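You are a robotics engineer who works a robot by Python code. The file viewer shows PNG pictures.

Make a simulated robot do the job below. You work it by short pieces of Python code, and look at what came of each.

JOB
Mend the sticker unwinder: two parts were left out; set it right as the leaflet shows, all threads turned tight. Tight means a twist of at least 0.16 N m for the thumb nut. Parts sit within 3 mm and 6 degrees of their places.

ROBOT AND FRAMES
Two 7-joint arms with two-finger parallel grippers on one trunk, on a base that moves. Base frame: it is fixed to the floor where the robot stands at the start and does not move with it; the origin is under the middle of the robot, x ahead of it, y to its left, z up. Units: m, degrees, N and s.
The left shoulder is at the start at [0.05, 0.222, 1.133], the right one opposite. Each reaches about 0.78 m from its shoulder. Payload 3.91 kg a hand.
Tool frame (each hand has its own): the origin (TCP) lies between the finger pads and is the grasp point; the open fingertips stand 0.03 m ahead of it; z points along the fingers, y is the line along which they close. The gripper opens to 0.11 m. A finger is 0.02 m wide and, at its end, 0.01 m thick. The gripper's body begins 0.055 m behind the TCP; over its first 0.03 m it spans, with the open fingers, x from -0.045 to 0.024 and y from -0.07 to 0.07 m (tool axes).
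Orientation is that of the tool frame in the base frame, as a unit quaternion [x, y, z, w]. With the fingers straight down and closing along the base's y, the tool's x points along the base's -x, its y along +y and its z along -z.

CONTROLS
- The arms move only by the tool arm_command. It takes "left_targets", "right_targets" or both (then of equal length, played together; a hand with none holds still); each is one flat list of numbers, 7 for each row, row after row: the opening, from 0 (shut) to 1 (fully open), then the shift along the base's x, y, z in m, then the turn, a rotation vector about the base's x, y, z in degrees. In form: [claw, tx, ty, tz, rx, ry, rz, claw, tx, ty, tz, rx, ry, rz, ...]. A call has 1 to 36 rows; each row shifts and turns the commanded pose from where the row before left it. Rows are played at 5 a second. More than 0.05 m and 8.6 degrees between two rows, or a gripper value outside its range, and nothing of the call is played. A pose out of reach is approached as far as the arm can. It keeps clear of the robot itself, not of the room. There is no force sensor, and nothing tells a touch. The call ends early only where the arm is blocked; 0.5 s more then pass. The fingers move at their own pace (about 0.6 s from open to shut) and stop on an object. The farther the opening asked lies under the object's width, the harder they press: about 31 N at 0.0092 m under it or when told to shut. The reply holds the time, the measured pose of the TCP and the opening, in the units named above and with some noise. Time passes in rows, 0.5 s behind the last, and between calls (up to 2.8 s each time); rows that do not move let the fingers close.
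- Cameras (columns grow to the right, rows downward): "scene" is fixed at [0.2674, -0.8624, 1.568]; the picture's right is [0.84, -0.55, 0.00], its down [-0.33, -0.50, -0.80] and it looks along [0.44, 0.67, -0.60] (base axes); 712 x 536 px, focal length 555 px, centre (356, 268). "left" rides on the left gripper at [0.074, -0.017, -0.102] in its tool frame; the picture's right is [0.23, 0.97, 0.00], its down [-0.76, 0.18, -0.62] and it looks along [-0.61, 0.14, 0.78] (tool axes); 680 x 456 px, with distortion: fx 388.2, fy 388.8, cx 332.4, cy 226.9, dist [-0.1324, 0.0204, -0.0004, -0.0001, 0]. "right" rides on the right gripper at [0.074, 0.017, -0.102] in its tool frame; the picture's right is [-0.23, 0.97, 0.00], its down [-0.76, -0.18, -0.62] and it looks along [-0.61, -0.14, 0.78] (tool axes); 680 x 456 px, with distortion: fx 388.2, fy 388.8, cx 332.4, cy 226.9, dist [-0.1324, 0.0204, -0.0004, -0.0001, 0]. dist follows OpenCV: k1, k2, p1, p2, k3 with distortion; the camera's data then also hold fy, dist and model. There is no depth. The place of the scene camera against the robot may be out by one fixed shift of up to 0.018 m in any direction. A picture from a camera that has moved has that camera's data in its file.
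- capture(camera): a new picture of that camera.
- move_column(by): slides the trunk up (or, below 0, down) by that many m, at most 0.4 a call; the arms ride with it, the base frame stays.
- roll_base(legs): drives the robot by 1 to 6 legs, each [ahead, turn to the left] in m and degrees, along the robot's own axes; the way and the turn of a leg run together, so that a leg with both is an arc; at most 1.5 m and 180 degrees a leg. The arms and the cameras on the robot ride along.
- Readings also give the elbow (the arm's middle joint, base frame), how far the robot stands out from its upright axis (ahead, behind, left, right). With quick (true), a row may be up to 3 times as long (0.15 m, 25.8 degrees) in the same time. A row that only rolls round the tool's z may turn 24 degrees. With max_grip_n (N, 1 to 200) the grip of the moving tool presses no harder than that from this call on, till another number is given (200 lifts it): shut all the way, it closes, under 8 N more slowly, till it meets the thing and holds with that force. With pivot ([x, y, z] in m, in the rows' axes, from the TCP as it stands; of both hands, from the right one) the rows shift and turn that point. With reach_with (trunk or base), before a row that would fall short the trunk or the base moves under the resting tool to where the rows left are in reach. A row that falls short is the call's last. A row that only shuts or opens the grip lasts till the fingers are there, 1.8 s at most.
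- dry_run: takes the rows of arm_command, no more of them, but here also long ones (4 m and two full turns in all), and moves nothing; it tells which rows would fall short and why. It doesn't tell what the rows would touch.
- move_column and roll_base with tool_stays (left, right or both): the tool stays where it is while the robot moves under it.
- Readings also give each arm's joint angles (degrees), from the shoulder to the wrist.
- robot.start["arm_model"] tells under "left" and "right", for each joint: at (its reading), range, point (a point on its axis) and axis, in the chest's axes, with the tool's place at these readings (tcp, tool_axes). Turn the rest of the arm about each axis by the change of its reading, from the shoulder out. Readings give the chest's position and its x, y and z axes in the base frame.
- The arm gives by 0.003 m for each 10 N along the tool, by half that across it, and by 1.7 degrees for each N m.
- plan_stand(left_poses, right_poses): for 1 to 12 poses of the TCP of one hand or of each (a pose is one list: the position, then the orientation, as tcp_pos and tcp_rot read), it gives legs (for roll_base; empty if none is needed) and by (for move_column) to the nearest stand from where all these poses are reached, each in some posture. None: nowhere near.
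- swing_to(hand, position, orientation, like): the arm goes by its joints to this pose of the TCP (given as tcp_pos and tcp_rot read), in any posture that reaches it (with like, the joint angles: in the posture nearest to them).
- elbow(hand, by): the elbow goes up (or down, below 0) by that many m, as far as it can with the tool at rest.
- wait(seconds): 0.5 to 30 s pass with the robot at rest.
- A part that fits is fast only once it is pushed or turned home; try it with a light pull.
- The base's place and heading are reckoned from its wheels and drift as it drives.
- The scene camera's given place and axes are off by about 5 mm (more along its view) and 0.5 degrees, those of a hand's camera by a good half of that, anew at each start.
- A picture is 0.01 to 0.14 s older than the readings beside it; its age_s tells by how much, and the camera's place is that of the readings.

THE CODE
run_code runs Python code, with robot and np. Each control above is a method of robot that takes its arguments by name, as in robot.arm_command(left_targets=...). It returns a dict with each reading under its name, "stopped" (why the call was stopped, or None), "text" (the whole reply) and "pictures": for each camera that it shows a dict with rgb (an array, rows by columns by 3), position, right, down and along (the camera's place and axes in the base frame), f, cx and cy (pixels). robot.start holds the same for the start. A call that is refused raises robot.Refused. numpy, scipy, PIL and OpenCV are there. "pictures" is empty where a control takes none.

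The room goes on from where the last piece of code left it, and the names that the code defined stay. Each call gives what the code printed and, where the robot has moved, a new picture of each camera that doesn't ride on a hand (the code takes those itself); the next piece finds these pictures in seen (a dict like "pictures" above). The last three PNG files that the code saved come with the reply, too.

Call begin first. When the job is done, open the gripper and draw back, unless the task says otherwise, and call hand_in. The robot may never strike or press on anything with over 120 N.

Request:
begin()

```text
The code runs in /workdir/runs/start0.
clock: 0.0
left_tcp_pos: [0.3606, 0.4383, 1.0977]
left_tcp_rot: [-0.001, 1.0, 0.0, 0.0]
left_width: 0.1103
left_joint angles: [-3.3, 116.4, 10.9, 99.4, 117.2, -92.2, 13.3]
left_elbow: [0.0761, 0.4847, 1.2643]
right_tcp_pos: [0.4024, 0.0247, 1.0625]
right_tcp_rot: [0.0, 1.0, 0.0, 0.0]
right_width: 0.1102
right_joint angles: [99.1, 8.7, -78.3, 88.5, -81.2, 103.2, -98.3]
right_elbow: [0.3433, -0.2481, 1.1851]
trunk travel left (down, up): [-0.375, 0.107]
robot x, y, heading: [0.0003, 0.0015, 0.0]
stands out: [0.448, 0.293, 0.554, 0.307]
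chest position: [0.0005, 0.0004, 1.1331]
chest axes: [[1.0, 0.0, 0.0], [0.0, 1.0, 0.0], [0.0, 0.0, 1.0]]
at 0 s; pictures: scene
```

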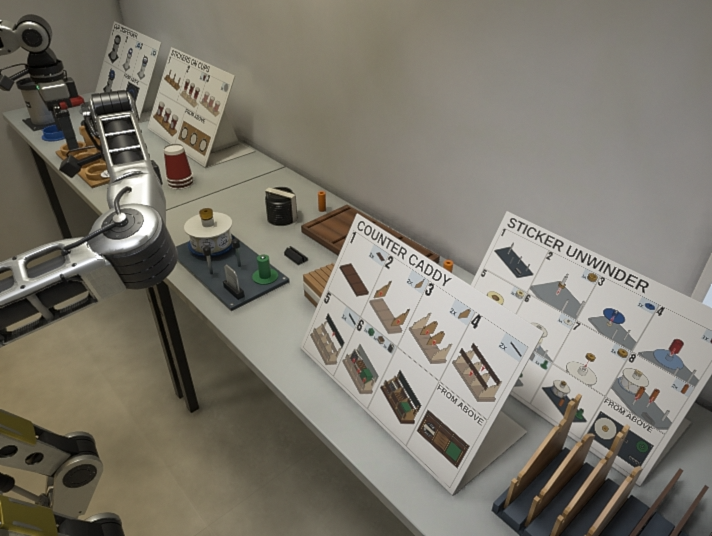

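```python
import numpy as np, cv2, json
from PIL import Image
print(robot.start.keys())
print(robot.start['text'])
print(robot.start['arm_model'])
def save(p,name,s=1):
    im=Image.fromarray(p['rgb'])
    if s!=1: im=im.resize((int(im.width*s),int(im.height*s)),Image.LANCZOS)
    im.save(name)
for c in ['left','right']:
    r=robot.capture(camera=c)
    p=r['pictures'][c]
    print({k:v for k,v in p.items() if k!='rgb'})
    save(p,c+'.png',1.5)
p=robot.start['pictures']['scene']
print({k:v for k,v in p.items() if k!='rgb'})
save(p,'scene.png',2.2)
```

```text
dict_keys(['stopped', 'text', 'clock', 'left_tcp_pos', 'left_tcp_rot', 'left_width', 'left_joint angles', 'left_elbow', 'right_tcp_pos', 'right_tcp_rot', 'right_width', 'right_joint angles', 'right_elbow', 'trunk travel left (down, up)', 'robot x, y, heading', 'stands out', 'chest position', 'chest axes', 'pictures', 'arm_model'])
clock: 0.0
left_tcp_pos: [0.3606, 0.4383, 1.0977]
left_tcp_rot: [-0.001, 1.0, 0.0, 0.0]
left_width: 0.1103
left_joint angles: [-3.3, 116.4, 10.9, 99.4, 117.2, -92.2, 13.3]
left_elbow: [0.0761, 0.4847, 1.2643]
right_tcp_pos: [0.4024, 0.0247, 1.0625]
right_tcp_rot: [0.0, 1.0, 0.0, 0.0]
right_width: 0.1102
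right_joint angles: [99.1, 8.7, -78.3, 88.5, -81.2, 103.2, -98.3]
right_elbow: [0.3433, -0.2481, 1.1851]
trunk travel left (down, up): [-0.375, 0.107]
robot x, y, heading: [0.0003, 0.0015, 0.0]
stands out: [0.448, 0.293, 0.554, 0.307]
chest position: [0.0005, 0.0004, 1.1331]
chest axes: [[1.0, 0.0, 0.0], [0.0, 1.0, 0.0], [0.0, 0.0, 1.0]]
{'left': {'at': [-3.29, 116.41, 10.88, 99.41, 117.18, -92.16, 13.33], 'range': [[-66.0, 170.0], [-23.0, 147.0], [-147.0, 147.0], [2.0, 144.0], [-164.0, 164.0], [-115.0, 115.0], [-172.0, 172.0]], 'point': [[0.05, 0.1578, 0.0], [0.05, 0.2222, 0.0], [0.0523, 0.3022, 0.0396], [0.0774, 0.4871, 0.1344], [0.1708, 0.4834, 0.1471], [0.3612, 0.4385, 0.1546], [0.3613, 0.4385, 0.0996]], 'axis': [[0.0, -1.0, 0.0], [0.9984, 0.0, -0.0573], [-0.0255, -0.8956, -0.4441], [0.138, 0.4368, -0.8889], [-0.9726, 0.2292, -0.0384], [-0.2294, -0.9733, -0.0001], [-0.0007, 0.0, 1.0]], 'slides': [False, False, False, False, False, False, False], 'tcp': [0.3614, 0.4385, -0.0354], 'tool_axes': [[-1.0, -0.0012, -0.0007], [-0.0012, 1.0, 0.0], [0.0007, 0.0, -1.0]]}, 'right': {'at': [99.07, 8.7, -78.3, 88.47, -81.17, 103.2, -98.29], 'range': [[-66.0, 170.0], [-23.0, 147.0], [-147.0, 147.0], [2.0, 144.0], [-164.0, 164.0], [-115.0, 115.0], [-172.0, 172.0]], 'point': [[0.05, -0.1578, 0.0], [0.05, -0.2222, 0.0], [0.1371, -0.2358, 0.0139], [0.3428, -0.2479, 0.0508], [0.3752, -0.1627, 0.0748], [0.4027, 0.026, 0.1194], [0.4027, 0.026, 0.0644]], 'axis': [[0.0, -1.0, 0.0], [0.1576, 0.0, -0.9875], [0.9761, -0.1513, 0.1558], [-0.1847, -0.2004, 0.9621], [0.1404, 0.9636, 0.2277], [-0.9895, 0.1443, -0.0004], [0.0003, -0.0007, -1.0]], 'slides': [False, False, False, False, False, False, False], 'tcp': [0.4027, 0.0259, -0.0706], 'tool_axes': [[-1.0, 0.0, -0.0003], [0.0, 1.0, -0.0007], [0.0003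, -0.0007, -1.0]]}}
{'position': array([0.2898, 0.4217, 1.2009]), 'right': array([-2.280e-01,  9.737e-01, -6.000e-04]), 'down': array([0.7607, 0.1785, 0.6241]), 'along': array([ 0.6078,  0.1419, -0.7813]), 'f': 388.2, 'cx': 332.4, 'cy': 226.9, 'fy': 388.8, 'dist': array([-1.324e-01,  2.040e-02, -4.000e-04, -1.000e-04,  0.000e+00]), 'model': 'radial', 'age_s': 0.03}
{'position': array([0.3298, 0.0414, 1.1649]), 'right': array([ 0.2278,  0.9737, -0.    ]), 'down': array([ 0.7602, -0.1779,  0.6249]), 'along': array([ 0.6084, -0.1423, -0.7807]), 'f': 388.2, 'cx': 332.4, 'cy': 226.9, 'fy': 388.8, 'dist': array([-1.324e-01,  2.040e-02, -4.000e-04, -1.000e-04,  0.000e+00]), 'model': 'radial', 'age_s': 0.023}
{'position': array([ 0.2674, -0.8624,  1.568 ]), 'right': array([ 0.8364, -0.5481,  0.    ]), 'down': array([-0.3302, -0.5039, -0.7982]), 'along': array([ 0.4375,  0.6676, -0.6024]), 'f': 554.9, 'cx': 356.0, 'cy': 268.0, 'age_s': 0.109}
at 0 s; pictures: left.png, right.png, scene.png
```

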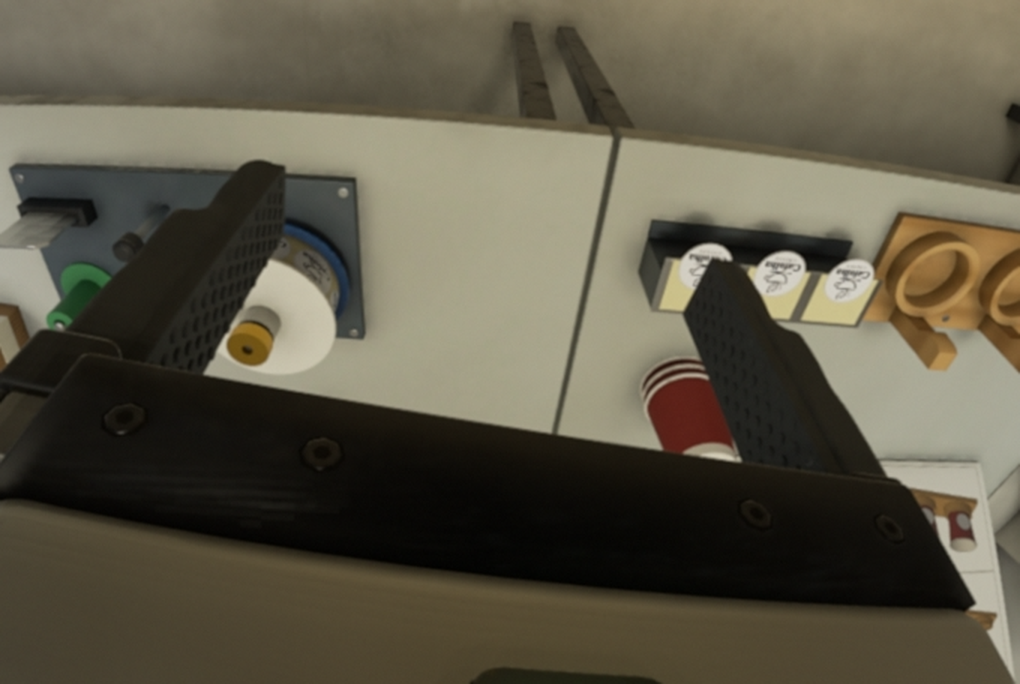

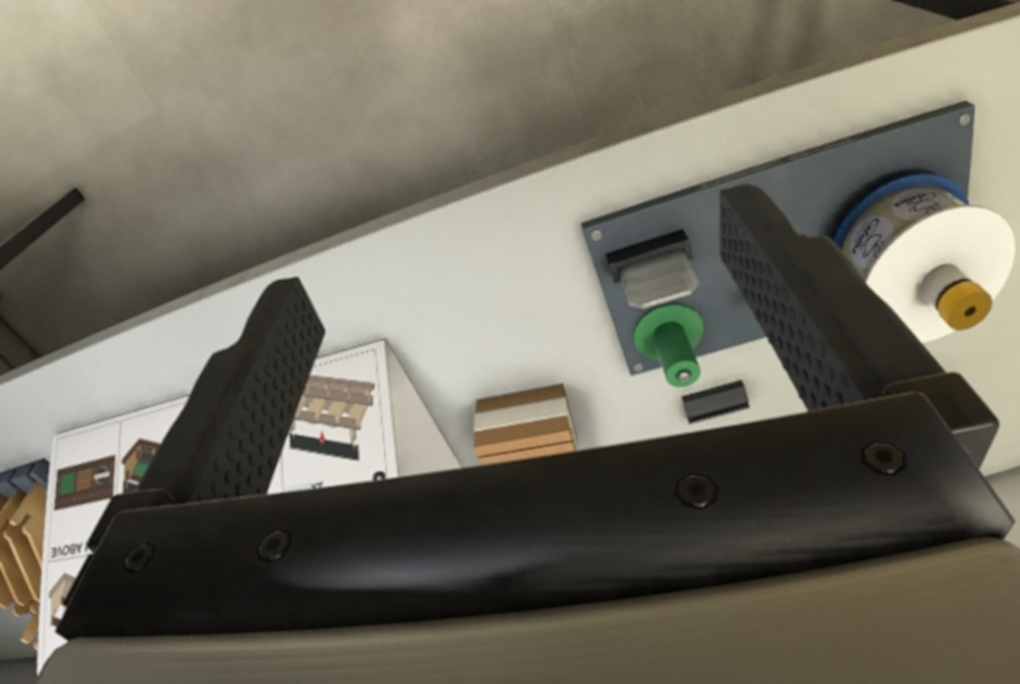

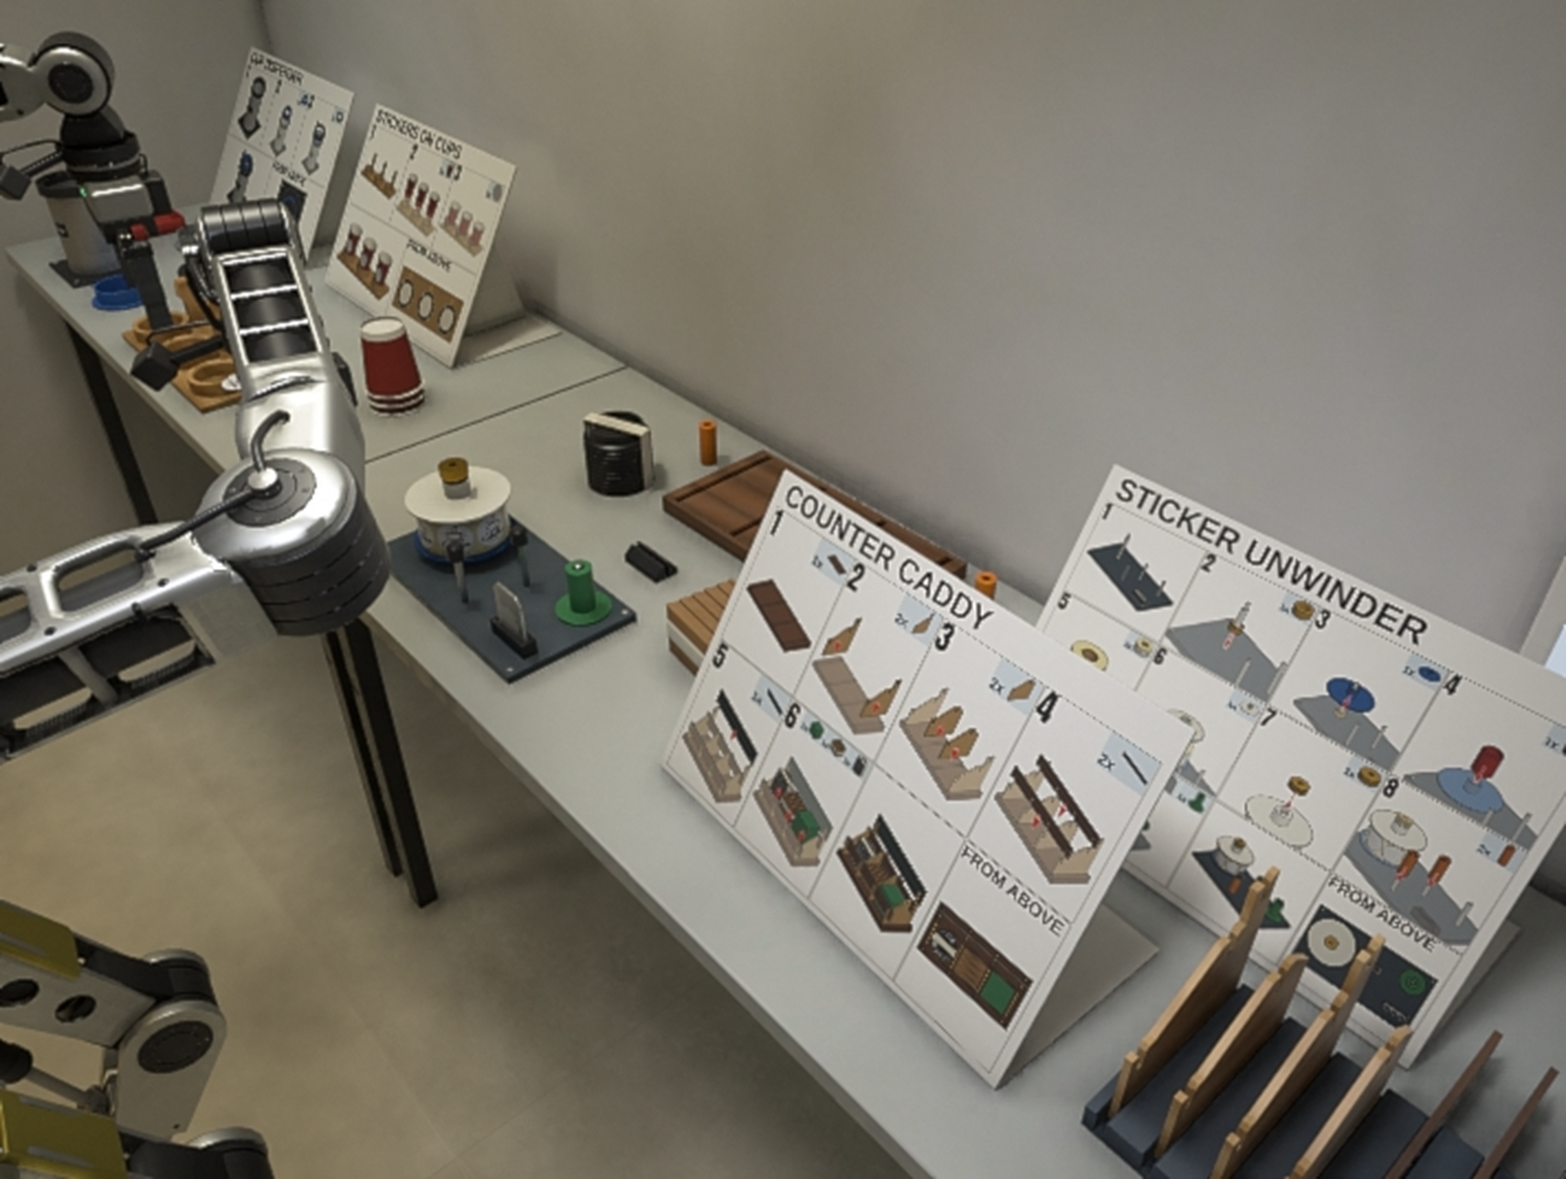

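```python
from scipy.spatial.transform import Rotation as R
def crop(p,box,name,s=4):
    im=Image.fromarray(p['rgb']).crop(box)
    im=im.resize((int(im.width*s),int(im.height*s)),Image.BICUBIC); im.save(name)
def ray(p,u,v):
    if 'dist' in p and p['dist'] is not None:
        K=np.array([[p['f'],0,p['cx']],[0,p.get('fy',p['f']),p['cy']],[0,0,1.]])
        xy=cv2.undistortPointsIter(np.array([[[u,v]]],float),K,np.array(p['dist'],float),None,None,(3,100,1e-9))[0,0]
    else: xy=np.array([(u-p['cx'])/p['f'],(v-p['cy'])/p['f']])
    d=xy[0]*np.array(p['right'])+xy[1]*np.array(p['down'])+np.array(p['along'])
    return np.array(p['position']),d/np.linalg.norm(d)
def onz(p,u,v,z):
    o,d=ray(p,u,v); return o+d*(z-o[2])/d[2]
def tri(obs):
    A=np.zeros((3,3));b=np.zeros(3);rs=[]
    for p,u,v in obs:
        o,d=ray(p,u,v);M=np.eye(3)-np.outer(d,d);A+=M;b+=M@o;rs.append((o,M))
    X=np.linalg.solve(A,b)
    return X,[round(float(np.linalg.norm(M@(X-o))),4) for o,M in rs]
def proj(p,X):
    X=np.atleast_2d(X)-np.array(p['position'])
    x=X@np.array(p['right']);y=X@np.array(p['down']);z=X@np.array(p['along'])
    x=x/z;y=y/z
    if 'dist' in p and p['dist'] is not None:
        k1,k2,p1,p2,k3=p['dist'];r2=x*x+y*y;k=1+k1*r2+k2*r2**2+k3*r2**3
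        x,y=x*k+2*p1*x*y+p2*(r2+2*x*x),y*k+p1*(r2+2*y*y)+2*p2*x*y
    return np.stack([p['cx']+p['f']*x,p['cy']+p.get('fy',p['f'])*y],1)
np.set_printoptions(precision=4,suppress=True,linewidth=150)
def cap(c): return robot.capture(camera=c)['pictures'][c]
S0=robot.start['pictures']['scene'];L0=cap('left');R0=cap('right')
crop(S0,(460,200,712,500),'a.png',4.5)
crop(S0,(160,170,340,320),'b.png',6)
print('nut',tri([(S0,453/2.2,466/2.2),(L0,248/1.5,348/1.5),(R0,968/1.5,311/1.5)]))
print('green',tri([(S0,579/2.2,566/2.2),(L0,59/1.5,324/1.5),(R0,684/1.5,376/1.5)]))
print('screw',tri([(S0,510/2.2,670/2.2),(L0,20/1.5,178/1.5),(R0,596/1.5,235/1.5)]))
print('screw',tri([(S0,625/2.2,612/2.2),(R0,638/1.5,367/1.5)]))
print('screw',tri([(L0,343/1.5,192/1.5),(R0,964/1.5,120/1.5)]))
```

```text
nut (array([0.5977, 0.2995, 0.8725]), [0.0041, 0.0018, 0.0058])
green (array([0.6536, 0.1119, 0.8277]), [0.0032, 0.0027, 0.0057])
screw (array([0.5491, 0.0638, 0.7694]), [0.0031, 0.002, 0.005])
screw (array([0.6892, 0.0841, 0.7714]), [0.0046, 0.0046])
screw (array([0.51  , 0.3443, 0.771 ]), [0.0041, 0.0041])
at 0 s; pictures: a.png, b.png
```

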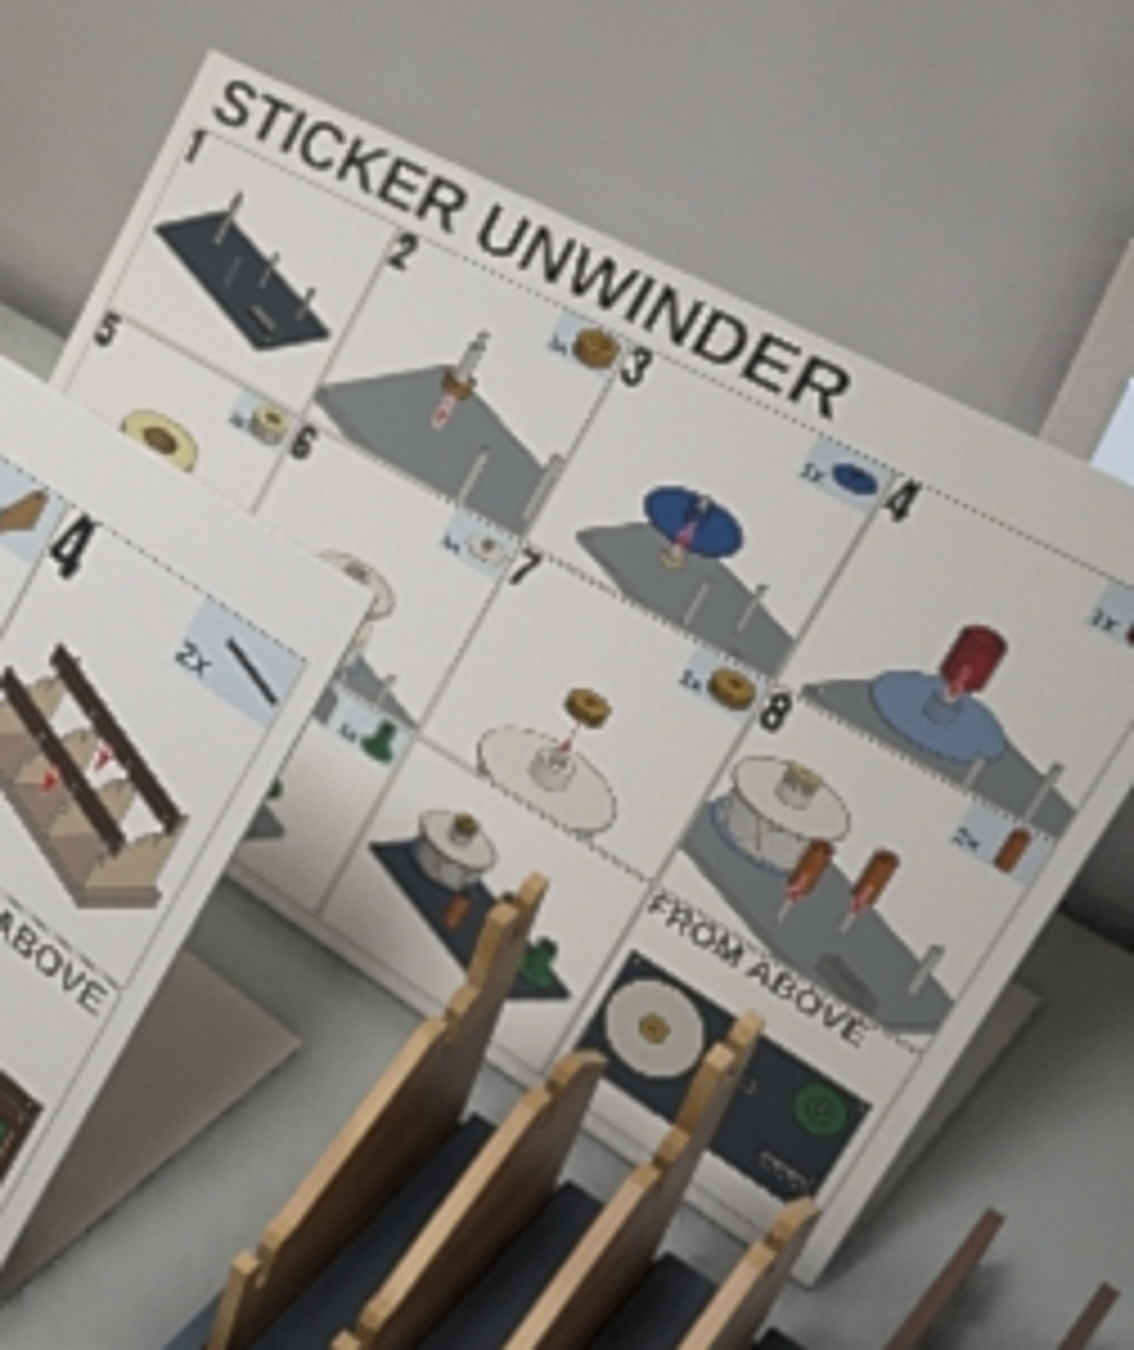

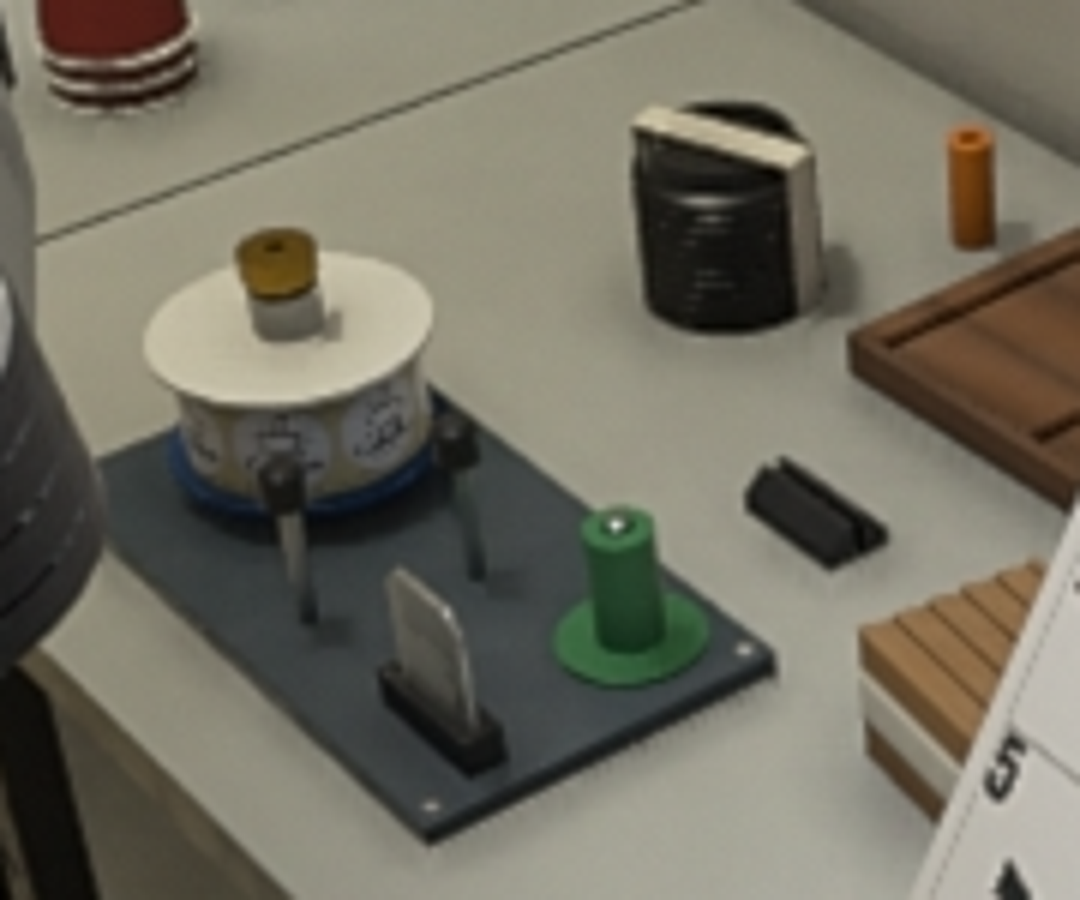

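```python
zt=0.76
for n,(u,v) in dict(cad_bl=(662,768),cad_br=(997,1088),cad_back=(1158,950),st_br=(1410,1070),st_back=(1520,930),st_bot=(1150,885),roller1=(709,462),clip=(652,570),lids=(618,485),tray1=(665,510),tableback=(625,368),tb2=(1040,600),tf=(365,462),tf2=(930,1175)).items():
    print(n,onz(S0,u/2.2,v/2.2,zt))
print('roller2 top',onz(S0,986/2.2,577/2.2,zt+0.05))
for n,(u,v) in dict(cad_tl=(785,468),cad_tr=(1197,722),st_tl=(1114,464)).items():
    for z in [0.95,1.0,1.05]: print(n,onz(S0,u/2.2,v/2.2,z))
```

```text
cad_bl [ 0.6115 -0.1338  0.76  ]
cad_br [ 0.6584 -0.5439  0.76  ]
cad_back [ 0.8428 -0.5244  0.76  ]
st_br [ 0.9171 -0.6968  0.76  ]
st_back [ 1.1001 -0.6701  0.76  ]
st_bot [ 0.8858 -0.4755  0.76  ]
roller1 [0.9231 0.3109 0.76  ]
clip [0.751  0.1443 0.76  ]
lids [0.8009 0.3253 0.76  ]
tray1 [0.8224 0.2439 0.76  ]
tableback [0.9545 0.6036 0.76  ]
tb2 [ 1.0773 -0.1356  0.76  ]
tf [0.5562 0.5513 0.76  ]
tf2 [ 0.5788 -0.5671  0.76  ]
roller2 top [ 1.0071 -0.1202  0.81  ]
cad_tl [ 0.8248 -0.015   0.95  ]
cad_tl [ 0.7797 -0.0836  1.    ]
cad_tl [ 0.7346 -0.1521  1.05  ]
cad_tr [ 0.882  -0.4792  0.95  ]
cad_tr [ 0.8323 -0.5102  1.    ]
cad_tr [ 0.7826 -0.5412  1.05  ]
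st_tl [ 1.0966 -0.1842  0.95  ]
st_tl [ 1.0296 -0.2391  1.    ]
st_tl [ 0.9625 -0.294   1.05  ]
at 0 s; pictures: none, as the robot has not moved
```

```python
ST=dict(robot.start)
GR={'left':1.0,'right':1.0}
def upd(r):
    for k,v in r.items():
        if k not in('pictures',): ST[k]=v
    if r.get('stopped'): print('STOPPED:',r['stopped'])
    return r
def pose(h): return np.array(ST[h+'_tcp_pos'],float),R.from_quat(ST[h+'_tcp_rot'])
def show(h=None):
    for hh in ([h] if h else ['left','right']):
        p,r=pose(hh);M=r.as_matrix()
        print(hh,'p',p,'z',M[:,2].round(3),'y',M[:,1].round(3),'w',ST[hh+'_width'],'q',ST[hh+'_joint angles'],'elb',ST[hh+'_elbow'])
def ori(z,x):
    z=np.array(z,float);z/=np.linalg.norm(z);x=np.array(x,float);x-=z*(x@z);x/=np.linalg.norm(x)
    return R.from_matrix(np.stack([x,np.cross(z,x),z],1))
def fwd(pitch,yaw=0,flip=False):
    # fingers pitched 'pitch' deg below horizontal, heading yaw; camera on top (flip: camera below/behind)
    a=np.radians(pitch);z=np.array([np.cos(a),0,-np.sin(a)]);x=np.array([np.sin(a),0,np.cos(a)])
    return R.from_euler('z',yaw,degrees=True)*ori(z,-x if flip else x)
def rows_to(p0,r0,p1,r1,g,step=0.03,astep=7):
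    d=np.array(p1)-p0;rv=(r1*r0.inv()).as_rotvec(degrees=True)
    n=int(max(1,np.ceil(np.linalg.norm(d)/step),np.ceil(np.linalg.norm(rv)/astep)))
    return [[g,*(d/n),*(rv/n)] for _ in range(n)]
def play(h,rows,**kw):
    r=None
    for i in range(0,len(rows),36):
        r=upd(robot.arm_command(**{h+'_targets':[float(x) for row in rows[i:i+36] for x in row]},**kw))
        GR[h]=rows[min(i+35,len(rows)-1)][0]
        if r.get('stopped'): break
    return r
def dry(h,p1,r1=None):
    p0,r0=pose(h); r1=r0 if r1 is None else r1
    rows=rows_to(p0,r0,p1,r1,GR[h],0.048,8.4)
    r=robot.dry_run(**{h+'_targets':[float(x) for row in rows for x in row]})
    print(r['text']);return r
def go(h,p1,r1=None,g=None,step=0.03,astep=7,**kw):
    p0,r0=pose(h); r1=r0 if r1 is None else r1
    g=GR[h] if g is None else g
    return play(h,rows_to(p0,r0,p1,r1,g,step,astep),**kw)
def rel(h,d,rv=(0,0,0),g=None,step=0.03,astep=7,**kw):
    g=GR[h] if g is None else g
    return play(h,rows_to(np.zeros(3),R.identity(),np.array(d,float),R.from_rotvec(rv,degrees=True),g,step,astep),**kw)
def grip(h,g,n=1,**kw): return play(h,[[g,0,0,0,0,0,0]]*n,**kw)
def cap(c):
    r=robot.capture(camera=c);upd(r);return r['pictures'][c]
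def plan(l=None,r=None):
    kw={}
    if l: kw['left_poses']=[[*map(float,p),*map(float,q.as_quat())] for p,q in l]
    if r: kw['right_poses']=[[*map(float,p),*map(float,q.as_quat())] for p,q in r]
    x=robot.plan_stand(**kw);print(x['text']);return x
plan(r=[([0.78,-0.40,1.17],fwd(35,0))])
plan(r=[([0.78,-0.40,1.17],fwd(40,0))])
plan(r=[([1.007,-0.12,0.80],fwd(45,0))])
plan(r=[([1.007,-0.12,0.80],fwd(90,0))])
plan(l=[([0.923,0.31,0.80],fwd(45,0))])
plan(l=[([0.923,0.31,0.80],fwd(90,0))])
dry('right',[0.70,-0.35,1.2],fwd(90,0,True))
dry('right',[0.5,-0.3,1.2],fwd(90,0,True))
```

```text
legs: [[0.0, -26.6], [0.1677, 0.0], [0.0, 26.6]]
by: 0.0
legs: [[0.0, -45.0], [0.2121, 0.0], [0.0, 45.0]]
by: 0.0
legs: [[0.3, 0.0], [0.0, 30.0]]
by: 0.0
legs: [[0.375, 0.0], [0.0, 60.0]]
by: -0.3
legs: [[0.3, 0.0]]
by: -0.1
legs: [[0.375, 0.0], [0.0, -15.0]]
by: -0.3
right hand would fall short: row 8, 9, 10, 11 (row 8: joint 7 at its end (1 is at the shoulder); short by 0.034 m and 0.0 degrees; no clear posture reaches the last pose from here; it does with the base 0.2 m ahead and 0.0 to the left; with reach_with the robot looks for a place from which the rows are in reach)
every row is in reach
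at 0 s; pictures: scene
```

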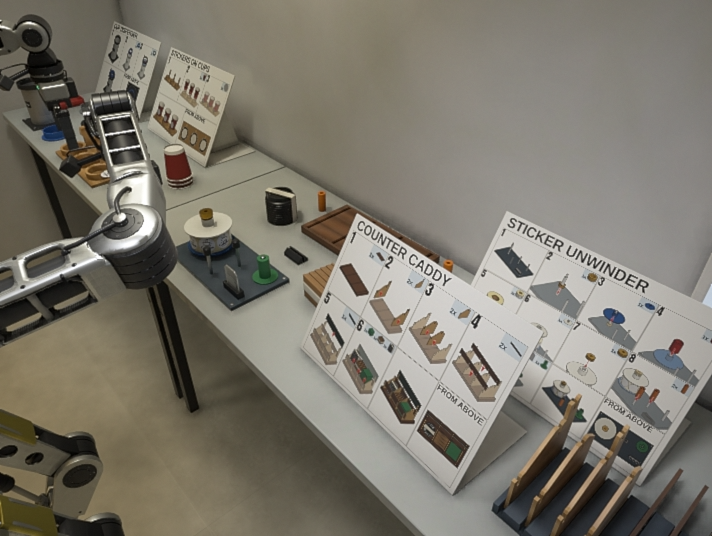

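```python
def ony(p,u,v,y):
    o,d=ray(p,u,v); return o+d*(y-o[1])/d[1]
for (u,v) in [(228,1030),(275,1170),(210,965),(175,1040)]:
    print([ony(S0,u/2.2,v/2.2,y) for y in (-0.1,0,0.1)])
print('leg feet',onz(S0,425/2.2,905/2.2,0),onz(S0,392/2.2,875/2.2,0))
print('table edge',[onz(R0,u/1.5,v/1.5,0.76) for u,v in [(0,385),(300,258),(600,150),(1010,15)]])
print('table edge',[onz(L0,u/1.5,v/1.5,0.76) for u,v in [(0,104),(300,112),(615,137),(1010,192)]])
AM=robot.start['arm_model']
def fk(h,q):
    m=AM[h];T=np.eye(4);pts=[]
    for i in range(7):
        a=np.array(m['axis'][i]);a=a/np.linalg.norm(a);p=np.array(m['point'][i])
        pts.append((T@np.r_[p,1])[:3])
        Rm=R.from_rotvec(a*np.radians(q[i]-m['at'][i])).as_matrix()
        Ti=np.eye(4);Ti[:3,:3]=Rm;Ti[:3,3]=p-Rm@p;T=T@Ti
    return (T@np.r_[m['tcp'],1])[:3],T[:3,:3]@np.array(m['tool_axes']).T,np.array(pts)
from scipy.optimize import least_squares
def ik(h,p,r,chest=None,yaw=None,q0=None,n=12,seed=0):
    chest=np.array(ST['chest position']) if chest is None else np.array(chest)
    C=np.array(ST['chest axes']).T if yaw is None else R.from_euler('z',yaw,degrees=True).as_matrix()
    pl=C.T@(np.array(p)-chest);Rl=C.T@r.as_matrix()
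    rg=np.array(AM[h]['range']);mid=rg.mean(1);half=(rg[:,1]-rg[:,0])/2
    def f(q):
        pp,RR,_=fk(h,q)
        return np.r_[(pp-pl)*100,R.from_matrix(RR@Rl.T).as_rotvec()*20,0.05*((q-mid)/half)**3]
    rng=np.random.default_rng(seed);out=[]
    for i in range(n):
        s=np.clip(q0,rg[:,0]+1,rg[:,1]-1) if (q0 is not None and i==0) else mid+half*rng.uniform(-.8,.8,7)
        x=least_squares(f,s,bounds=(rg[:,0],rg[:,1]),max_nfev=60)
        e=np.linalg.norm(f(x.x)[:6])
        if e<0.2: out.append((float(np.max(np.abs((x.x-mid)/half))),x.x.round(0),(C@fk(h,x.x)[2][3]+chest).round(3)))
    out.sort(key=lambda t:t[0]);return out
for h in AM: print(h,fk(h,np.zeros(7)))
for fl in (False,True):
    print(fl,ik('right',[0.65,-0.3,1.1],fwd(45,0,fl))[:3])
```

```text
[array([ 0.2031, -0.1   ,  0.6446]), array([0.1947, 0.    , 0.5234]), array([0.1862, 0.1   , 0.4023])]
[array([ 0.1888, -0.1   ,  0.4272]), array([0.1785, 0.    , 0.2776]), array([0.1681, 0.1   , 0.1279])]
[array([ 0.2112, -0.1   ,  0.7285]), array([0.2038, 0.    , 0.6184]), array([0.1965, 0.1   , 0.5083])]
[array([ 0.1654, -0.1   ,  0.662 ]), array([0.152 , 0.    , 0.5432]), array([0.1386, 0.1   , 0.4244])]
leg feet [0.4744 0.4915 0.    ] [0.4508 0.5793 0.    ]
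table edge [array([ 0.5837, -0.5649,  0.76  ]), array([ 0.5251, -0.1702,  0.76  ]), array([0.4921, 0.0781, 0.76  ]), array([0.4468, 0.3759, 0.76  ])]
table edge [array([0.487 , 0.0526, 0.76  ]), array([0.4515, 0.3044, 0.76  ]), array([0.4173, 0.5435, 0.76  ]), array([0.3637, 0.9081, 0.76  ])]
left (array([ 0.0501,  0.2222, -0.7756]), array([[-1.    ,  0.0001, -0.    ],
       [ 0.0001,  1.    ,  0.0001],
       [ 0.    ,  0.0001, -1.    ]]), array([[ 0.05  ,  0.1578,  0.    ],
       [ 0.05  ,  0.2222,  0.    ],
       [ 0.05  ,  0.2221, -0.0893],
       [ 0.07  ,  0.2222, -0.2976],
       [ 0.05  ,  0.2222, -0.3898],
       [ 0.05  ,  0.2222, -0.5856],
       [ 0.0501,  0.2222, -0.6406]]))
right (array([ 0.0499, -0.2224, -0.7756]), array([[-1.    , -0.0002, -0.0001],
       [-0.0002,  1.    , -0.0001],
       [ 0.0001, -0.0001, -1.    ]]), array([[ 0.05  , -0.1578,  0.    ],
       [ 0.05  , -0.2222,  0.    ],
       [ 0.05  , -0.2223, -0.0892],
       [ 0.0701, -0.2223, -0.2976],
       [ 0.05  , -0.2223, -0.3897],
       [ 0.05  , -0.2223, -0.5856],
       [ 0.05  , -0.2224, -0.6406]]))
False [(0.6662452284146815, array([ 100.,   47.,  -87.,   77., -109.,   63.,   34.]), array([ 0.264, -0.427,  1.173])), (0.6662453250773684, array([ 100.,   47.,  -87.,   77., -109.,   63.,   34.]), array([ 0.264, -0.427,  1.173])), (0.6720091496881676, array([  99.,   47.,  -85.,   77., -110.,   64.,   34.]), array([ 0.264, -0.426,  1.169]))]
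True [(0.7077751688688096, array([ 75.,  39., -43.,  77.,  48., -81.,  23.]), array([ 0.288, -0.396,  1.086])), (0.7547442657955702, array([ 70.,  32., -30.,  77.,  39., -87.,  17.]), array([ 0.297, -0.373,  1.061])), (0.842648324171078, array([ 105.,   47.,  -94.,   77., -106.,   60., -145.]), array([ 0.261, -0.427,  1.187]))]
at 0 s; pictures: none, as the robot has not moved
```

```python
tp=np.array([0.56,-0.33,1.25]);tr=fwd(35,0)
s=ik('right',tp,tr);print(s[:3])
r=upd(robot.swing_to(hand='right',position=tp.tolist(),orientation=tr.as_quat().tolist(),like=s[0][1].tolist()))
print(r['text'])
P=cap('right');save(P,'a.png',2)
```

```text
[(0.6303856899404516, array([ 121.,   60.,  -88.,   93., -103.,   72.,   35.]), array([ 0.193, -0.469,  1.219])), (0.6763081248588214, array([ 110.,   59.,  -73.,   93., -108.,   78.,   33.]), array([ 0.209, -0.467,  1.197])), (0.7368165003014892, array([  98.,   56.,  -55.,   93., -115.,   85.,   30.]), array([ 0.229, -0.458,  1.169]))]
clock: 3.3
left_tcp_pos: [0.3605, 0.4383, 1.0978]
left_tcp_rot: [-0.001, 1.0, 0.0, 0.001]
left_width: 0.1103
left_joint angles: [-3.3, 116.5, 10.9, 99.3, 117.2, -92.2, 13.3]
left_elbow: [0.0761, 0.4847, 1.2643]
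right_tcp_pos: [0.5598, -0.3308, 1.2506]
right_tcp_rot: [0.887, 0.0, 0.462, -0.002]
right_width: 0.1102
right_joint angles: [129.8, 59.5, -99.8, 92.5, -99.3, 67.4, 35.7]
right_elbow: [0.1814, -0.4665, 1.2371]
trunk travel left (down, up): [-0.375, 0.107]
robot x, y, heading: [0.0003, 0.0015, 0.0]
stands out: [0.59, 0.293, 0.554, 0.533]
chest position: [0.0001, -0.0003, 1.1317]
chest axes: [[1.0, 0.0, 0.0], [0.0, 1.0, 0.0], [0.0, 0.0, 1.0]]
at 3 s; pictures: scene, a.png
```

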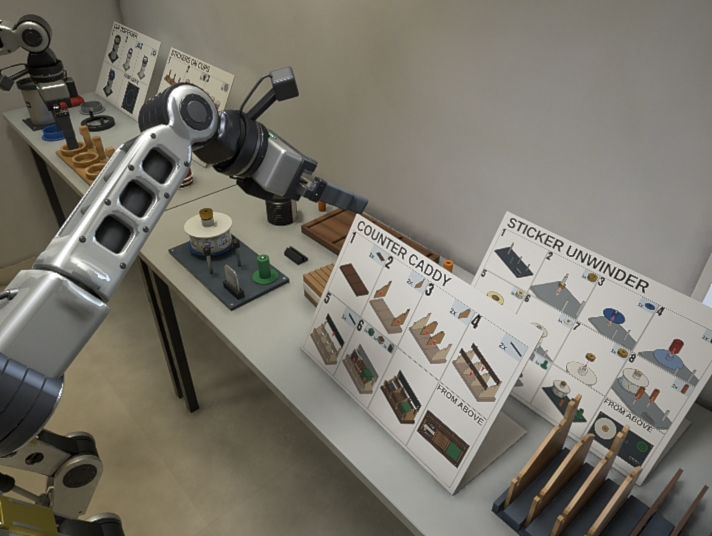

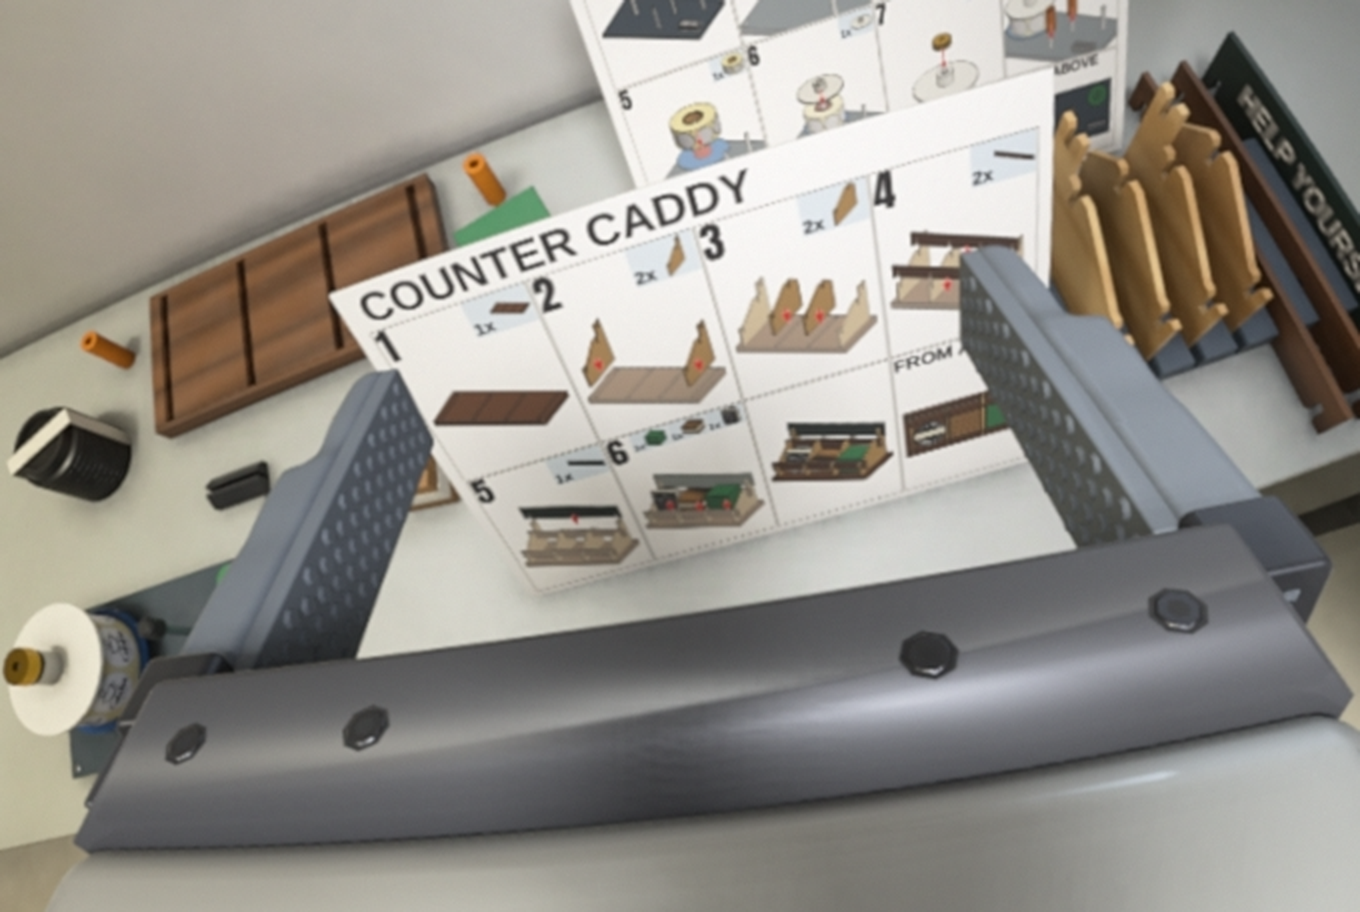

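```python
R1=P
print('cad tl',tri([(S0,785/2.2,468/2.2),(R1,329/2,291/2)]))
print('cad tr',tri([(S0,1197/2.2,722/2.2),(R1,1053/2,68/2)]))
print('cad bl',tri([(S0,662/2.2,768/2.2),(R1,537/2,597/2)]))
print('roller1 top',tri([(S0,708/2.2,424/2.2),(R1,89/2,340/2)]))
print('roller2 top',tri([(S0,986/2.2,577/2.2),(R1,474/2,162/2)]))
r=upd(robot.roll_base(legs=[[0.17,0]]));print(r['text'])
```

```text
cad tl (array([ 0.7603, -0.1135,  1.0219]), [0.0003, 0.0003])
cad tr (array([ 0.7999, -0.5284,  1.0276]), [0.0035, 0.0035])
cad bl (array([ 0.6098, -0.1342,  0.7611]), [0.0014, 0.0014])
roller1 top (array([0.9451, 0.3489, 0.7904]), [0.0002, 0.0002])
roller2 top (array([ 1.0067, -0.1213,  0.8114]), [0.0006, 0.0006])
clock: 5.0
left_tcp_pos: [0.5272, 0.4392, 1.0963]
left_tcp_rot: [-0.003, 1.0, -0.001, 0.0]
left_width: 0.1103
left_joint angles: [-3.3, 116.5, 10.9, 99.3, 117.2, -92.2, 13.3]
left_elbow: [0.2439, 0.4873, 1.2675]
right_tcp_pos: [0.7278, -0.3282, 1.2497]
right_tcp_rot: [0.886, 0.002, 0.463, -0.001]
right_width: 0.1102
right_joint angles: [129.8, 59.5, -99.8, 92.5, -99.3, 67.5, 35.5]
right_elbow: [0.3491, -0.4678, 1.2377]
trunk travel left (down, up): [-0.374, 0.108]
robot x, y, heading: [0.1671, 0.0023, 0.4]
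stands out: [0.591, 0.293, 0.554, 0.533]
chest position: [0.1667, 0.0006, 1.1329]
chest axes: [[1.0, 0.0032, -0.0004], [-0.0032, 1.0, 0.0], [0.0004, 0.0, 1.0]]
at 5 s; pictures: scene
```

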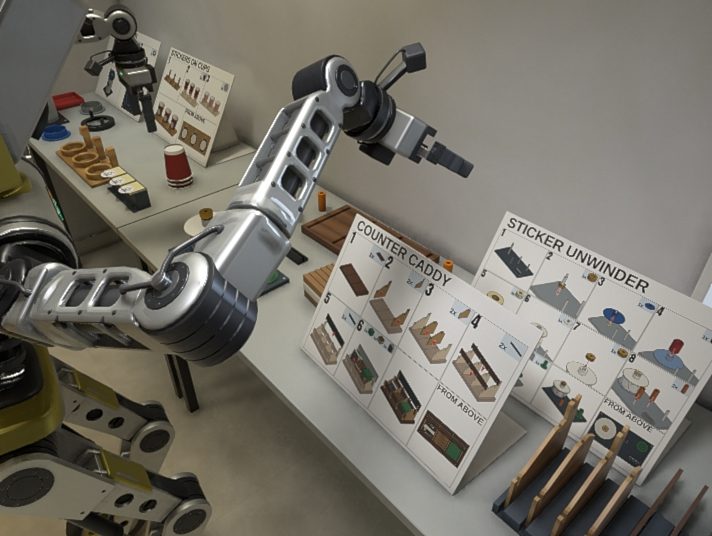

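```python
tp=[0.86,-0.43,1.15];tr=fwd(25,-3)
d=dry('right',tp,tr)
if 'every row' in d['text']:
    go('right',tp,tr);show('right')
    P=cap('right');R2=P;save(P,'a.png',2.2)
```

```text
every row is in reach
right p [ 0.8606 -0.4301  1.1482] z [ 0.905 -0.045 -0.423] y [-0.049 -0.999  0.002] w 0.1102 q [107.5, 53.2, -100.5, 62.9, -101.8, 35.2, 21.3] elb [0.4045, -0.4471, 1.1884]
at 7 s; pictures: scene, a.png
```

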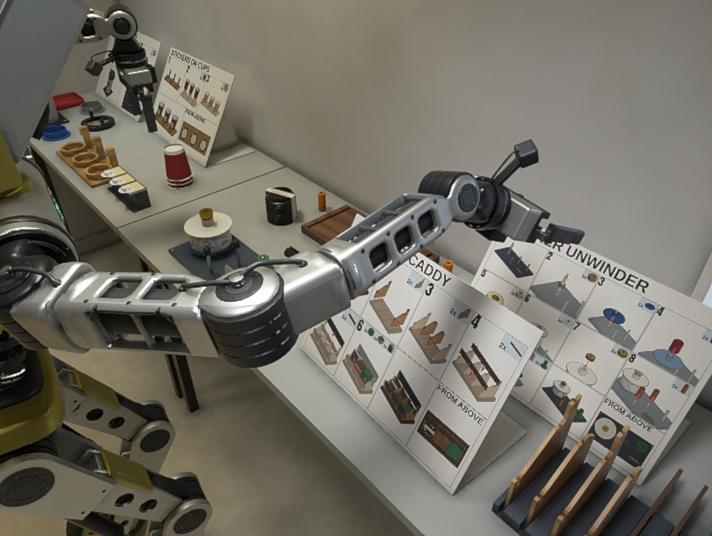

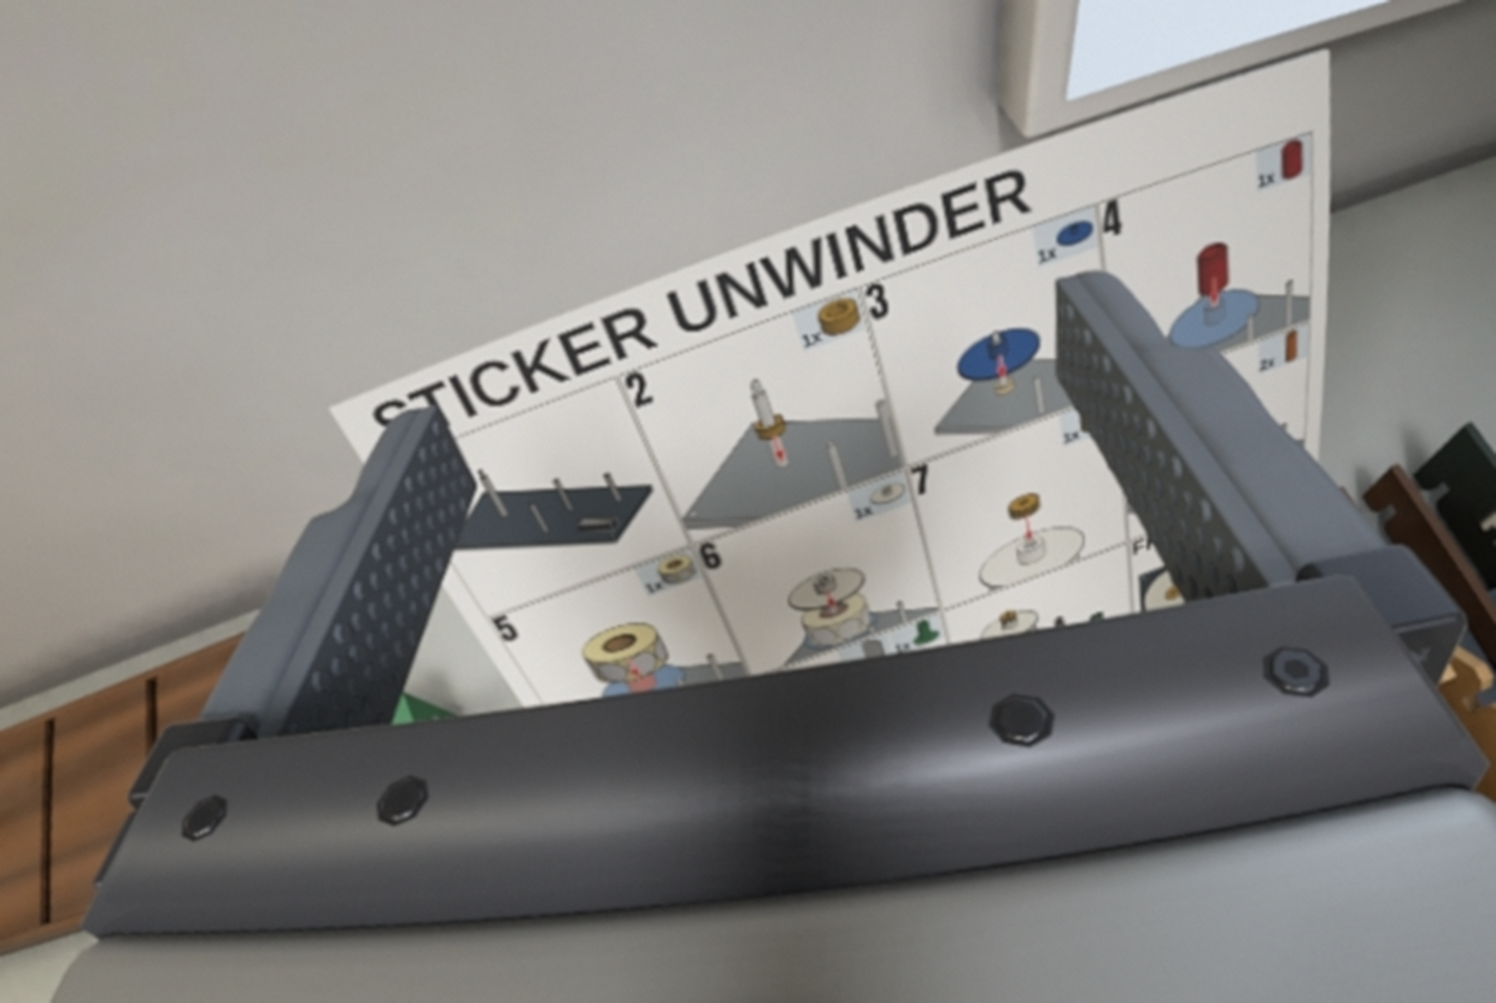

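```python
tp=[0.865,-0.42,1.085];tr=fwd(52,-3)
d=dry('right',tp,tr)
if 'every row' in d['text']:
    go('right',tp,tr);show('right')
    P=cap('right');R3=P;save(P,'a.png',2.2)
```

```text
every row is in reach
right p [ 0.8649 -0.4194  1.0869] z [ 0.614 -0.028 -0.789] y [-0.053 -0.999 -0.006] w 0.1102 q [104.1, 35.9, -100.2, 33.3, -82.2, 60.6, 0.4] elb [0.464, -0.3836, 1.1928]
at 8 s; pictures: scene, a.png
```

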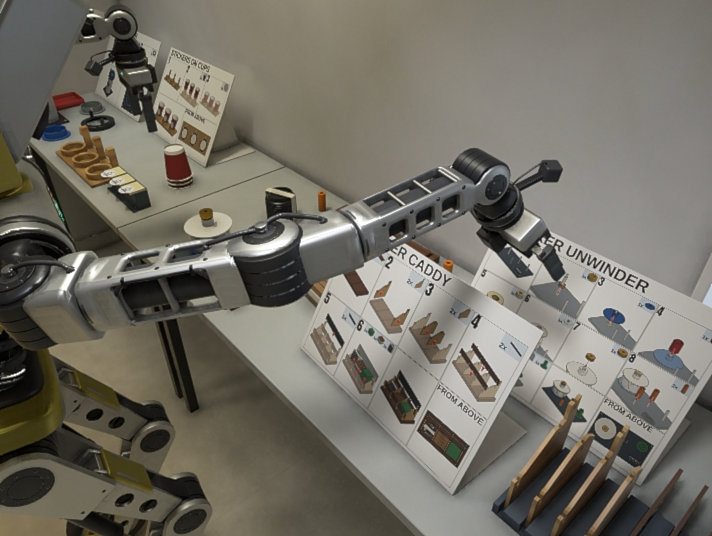

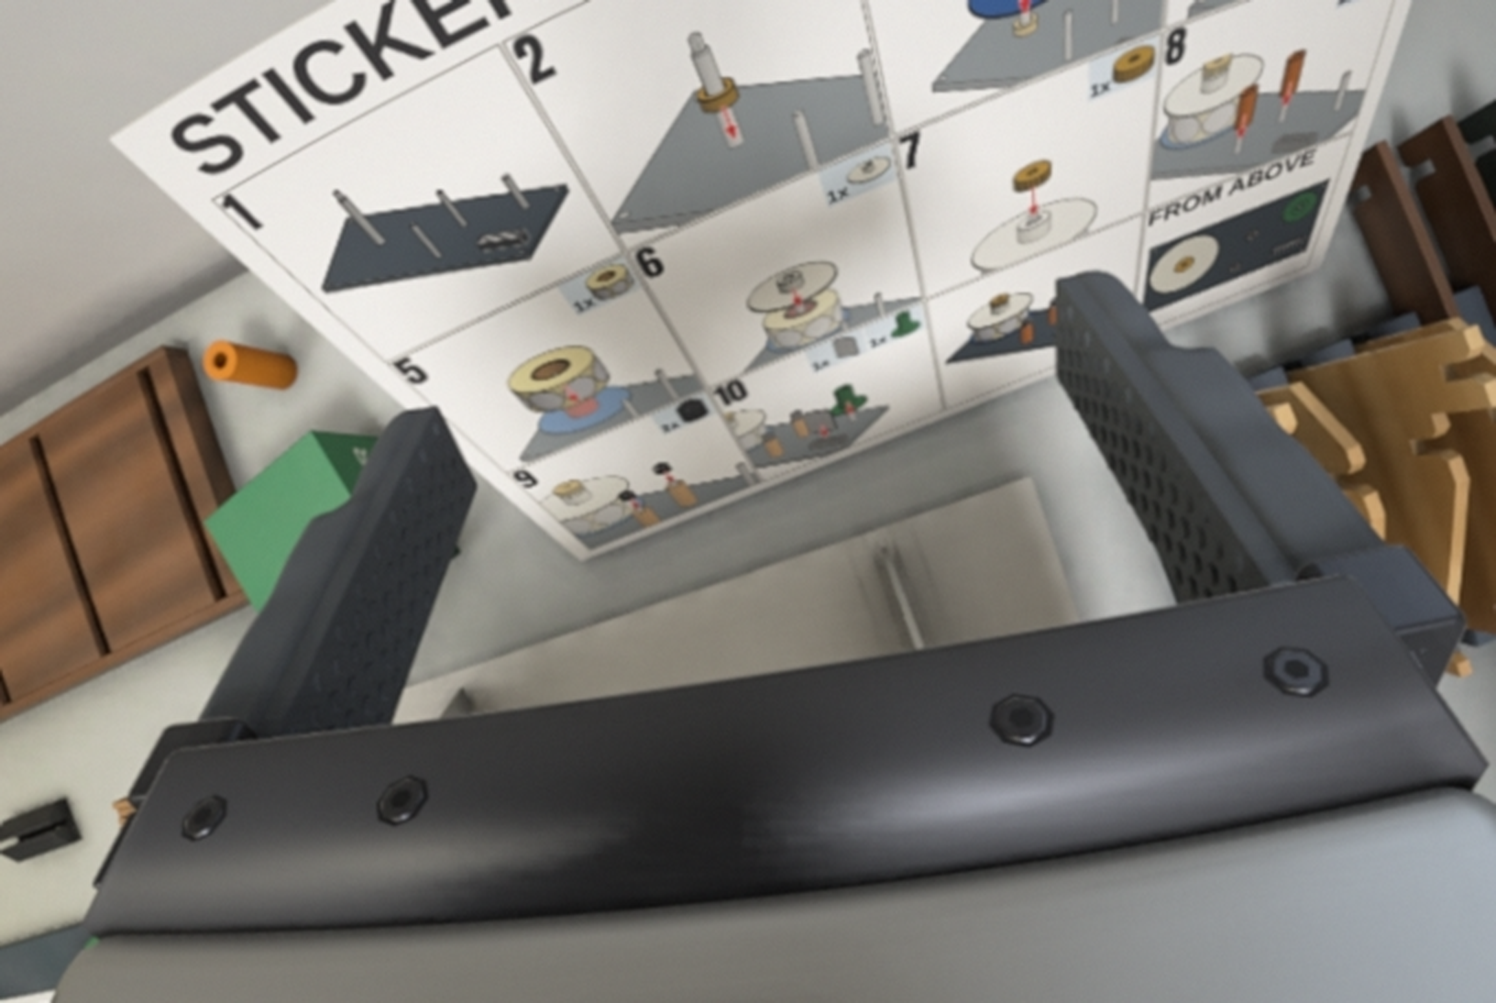

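```python
ims=[cap('right') for i in range(6)]
def avg(ims):
    p=dict(ims[-1]);p['rgb']=np.mean([i['rgb'].astype(float) for i in ims],0).round().astype(np.uint8)
    for k in('position','right','down','along'): p[k]=np.mean([i[k] for i in ims],0)
    return p
def capn(c,n=5): return avg([cap(c) for i in range(n)])
R3=avg(ims)
crop(R3,(220,130,440,265),'a.png',7)
crop(R3,(420,0,650,175),'b.png',6)
```

```text
at 8 s; pictures: a.png, b.png
```

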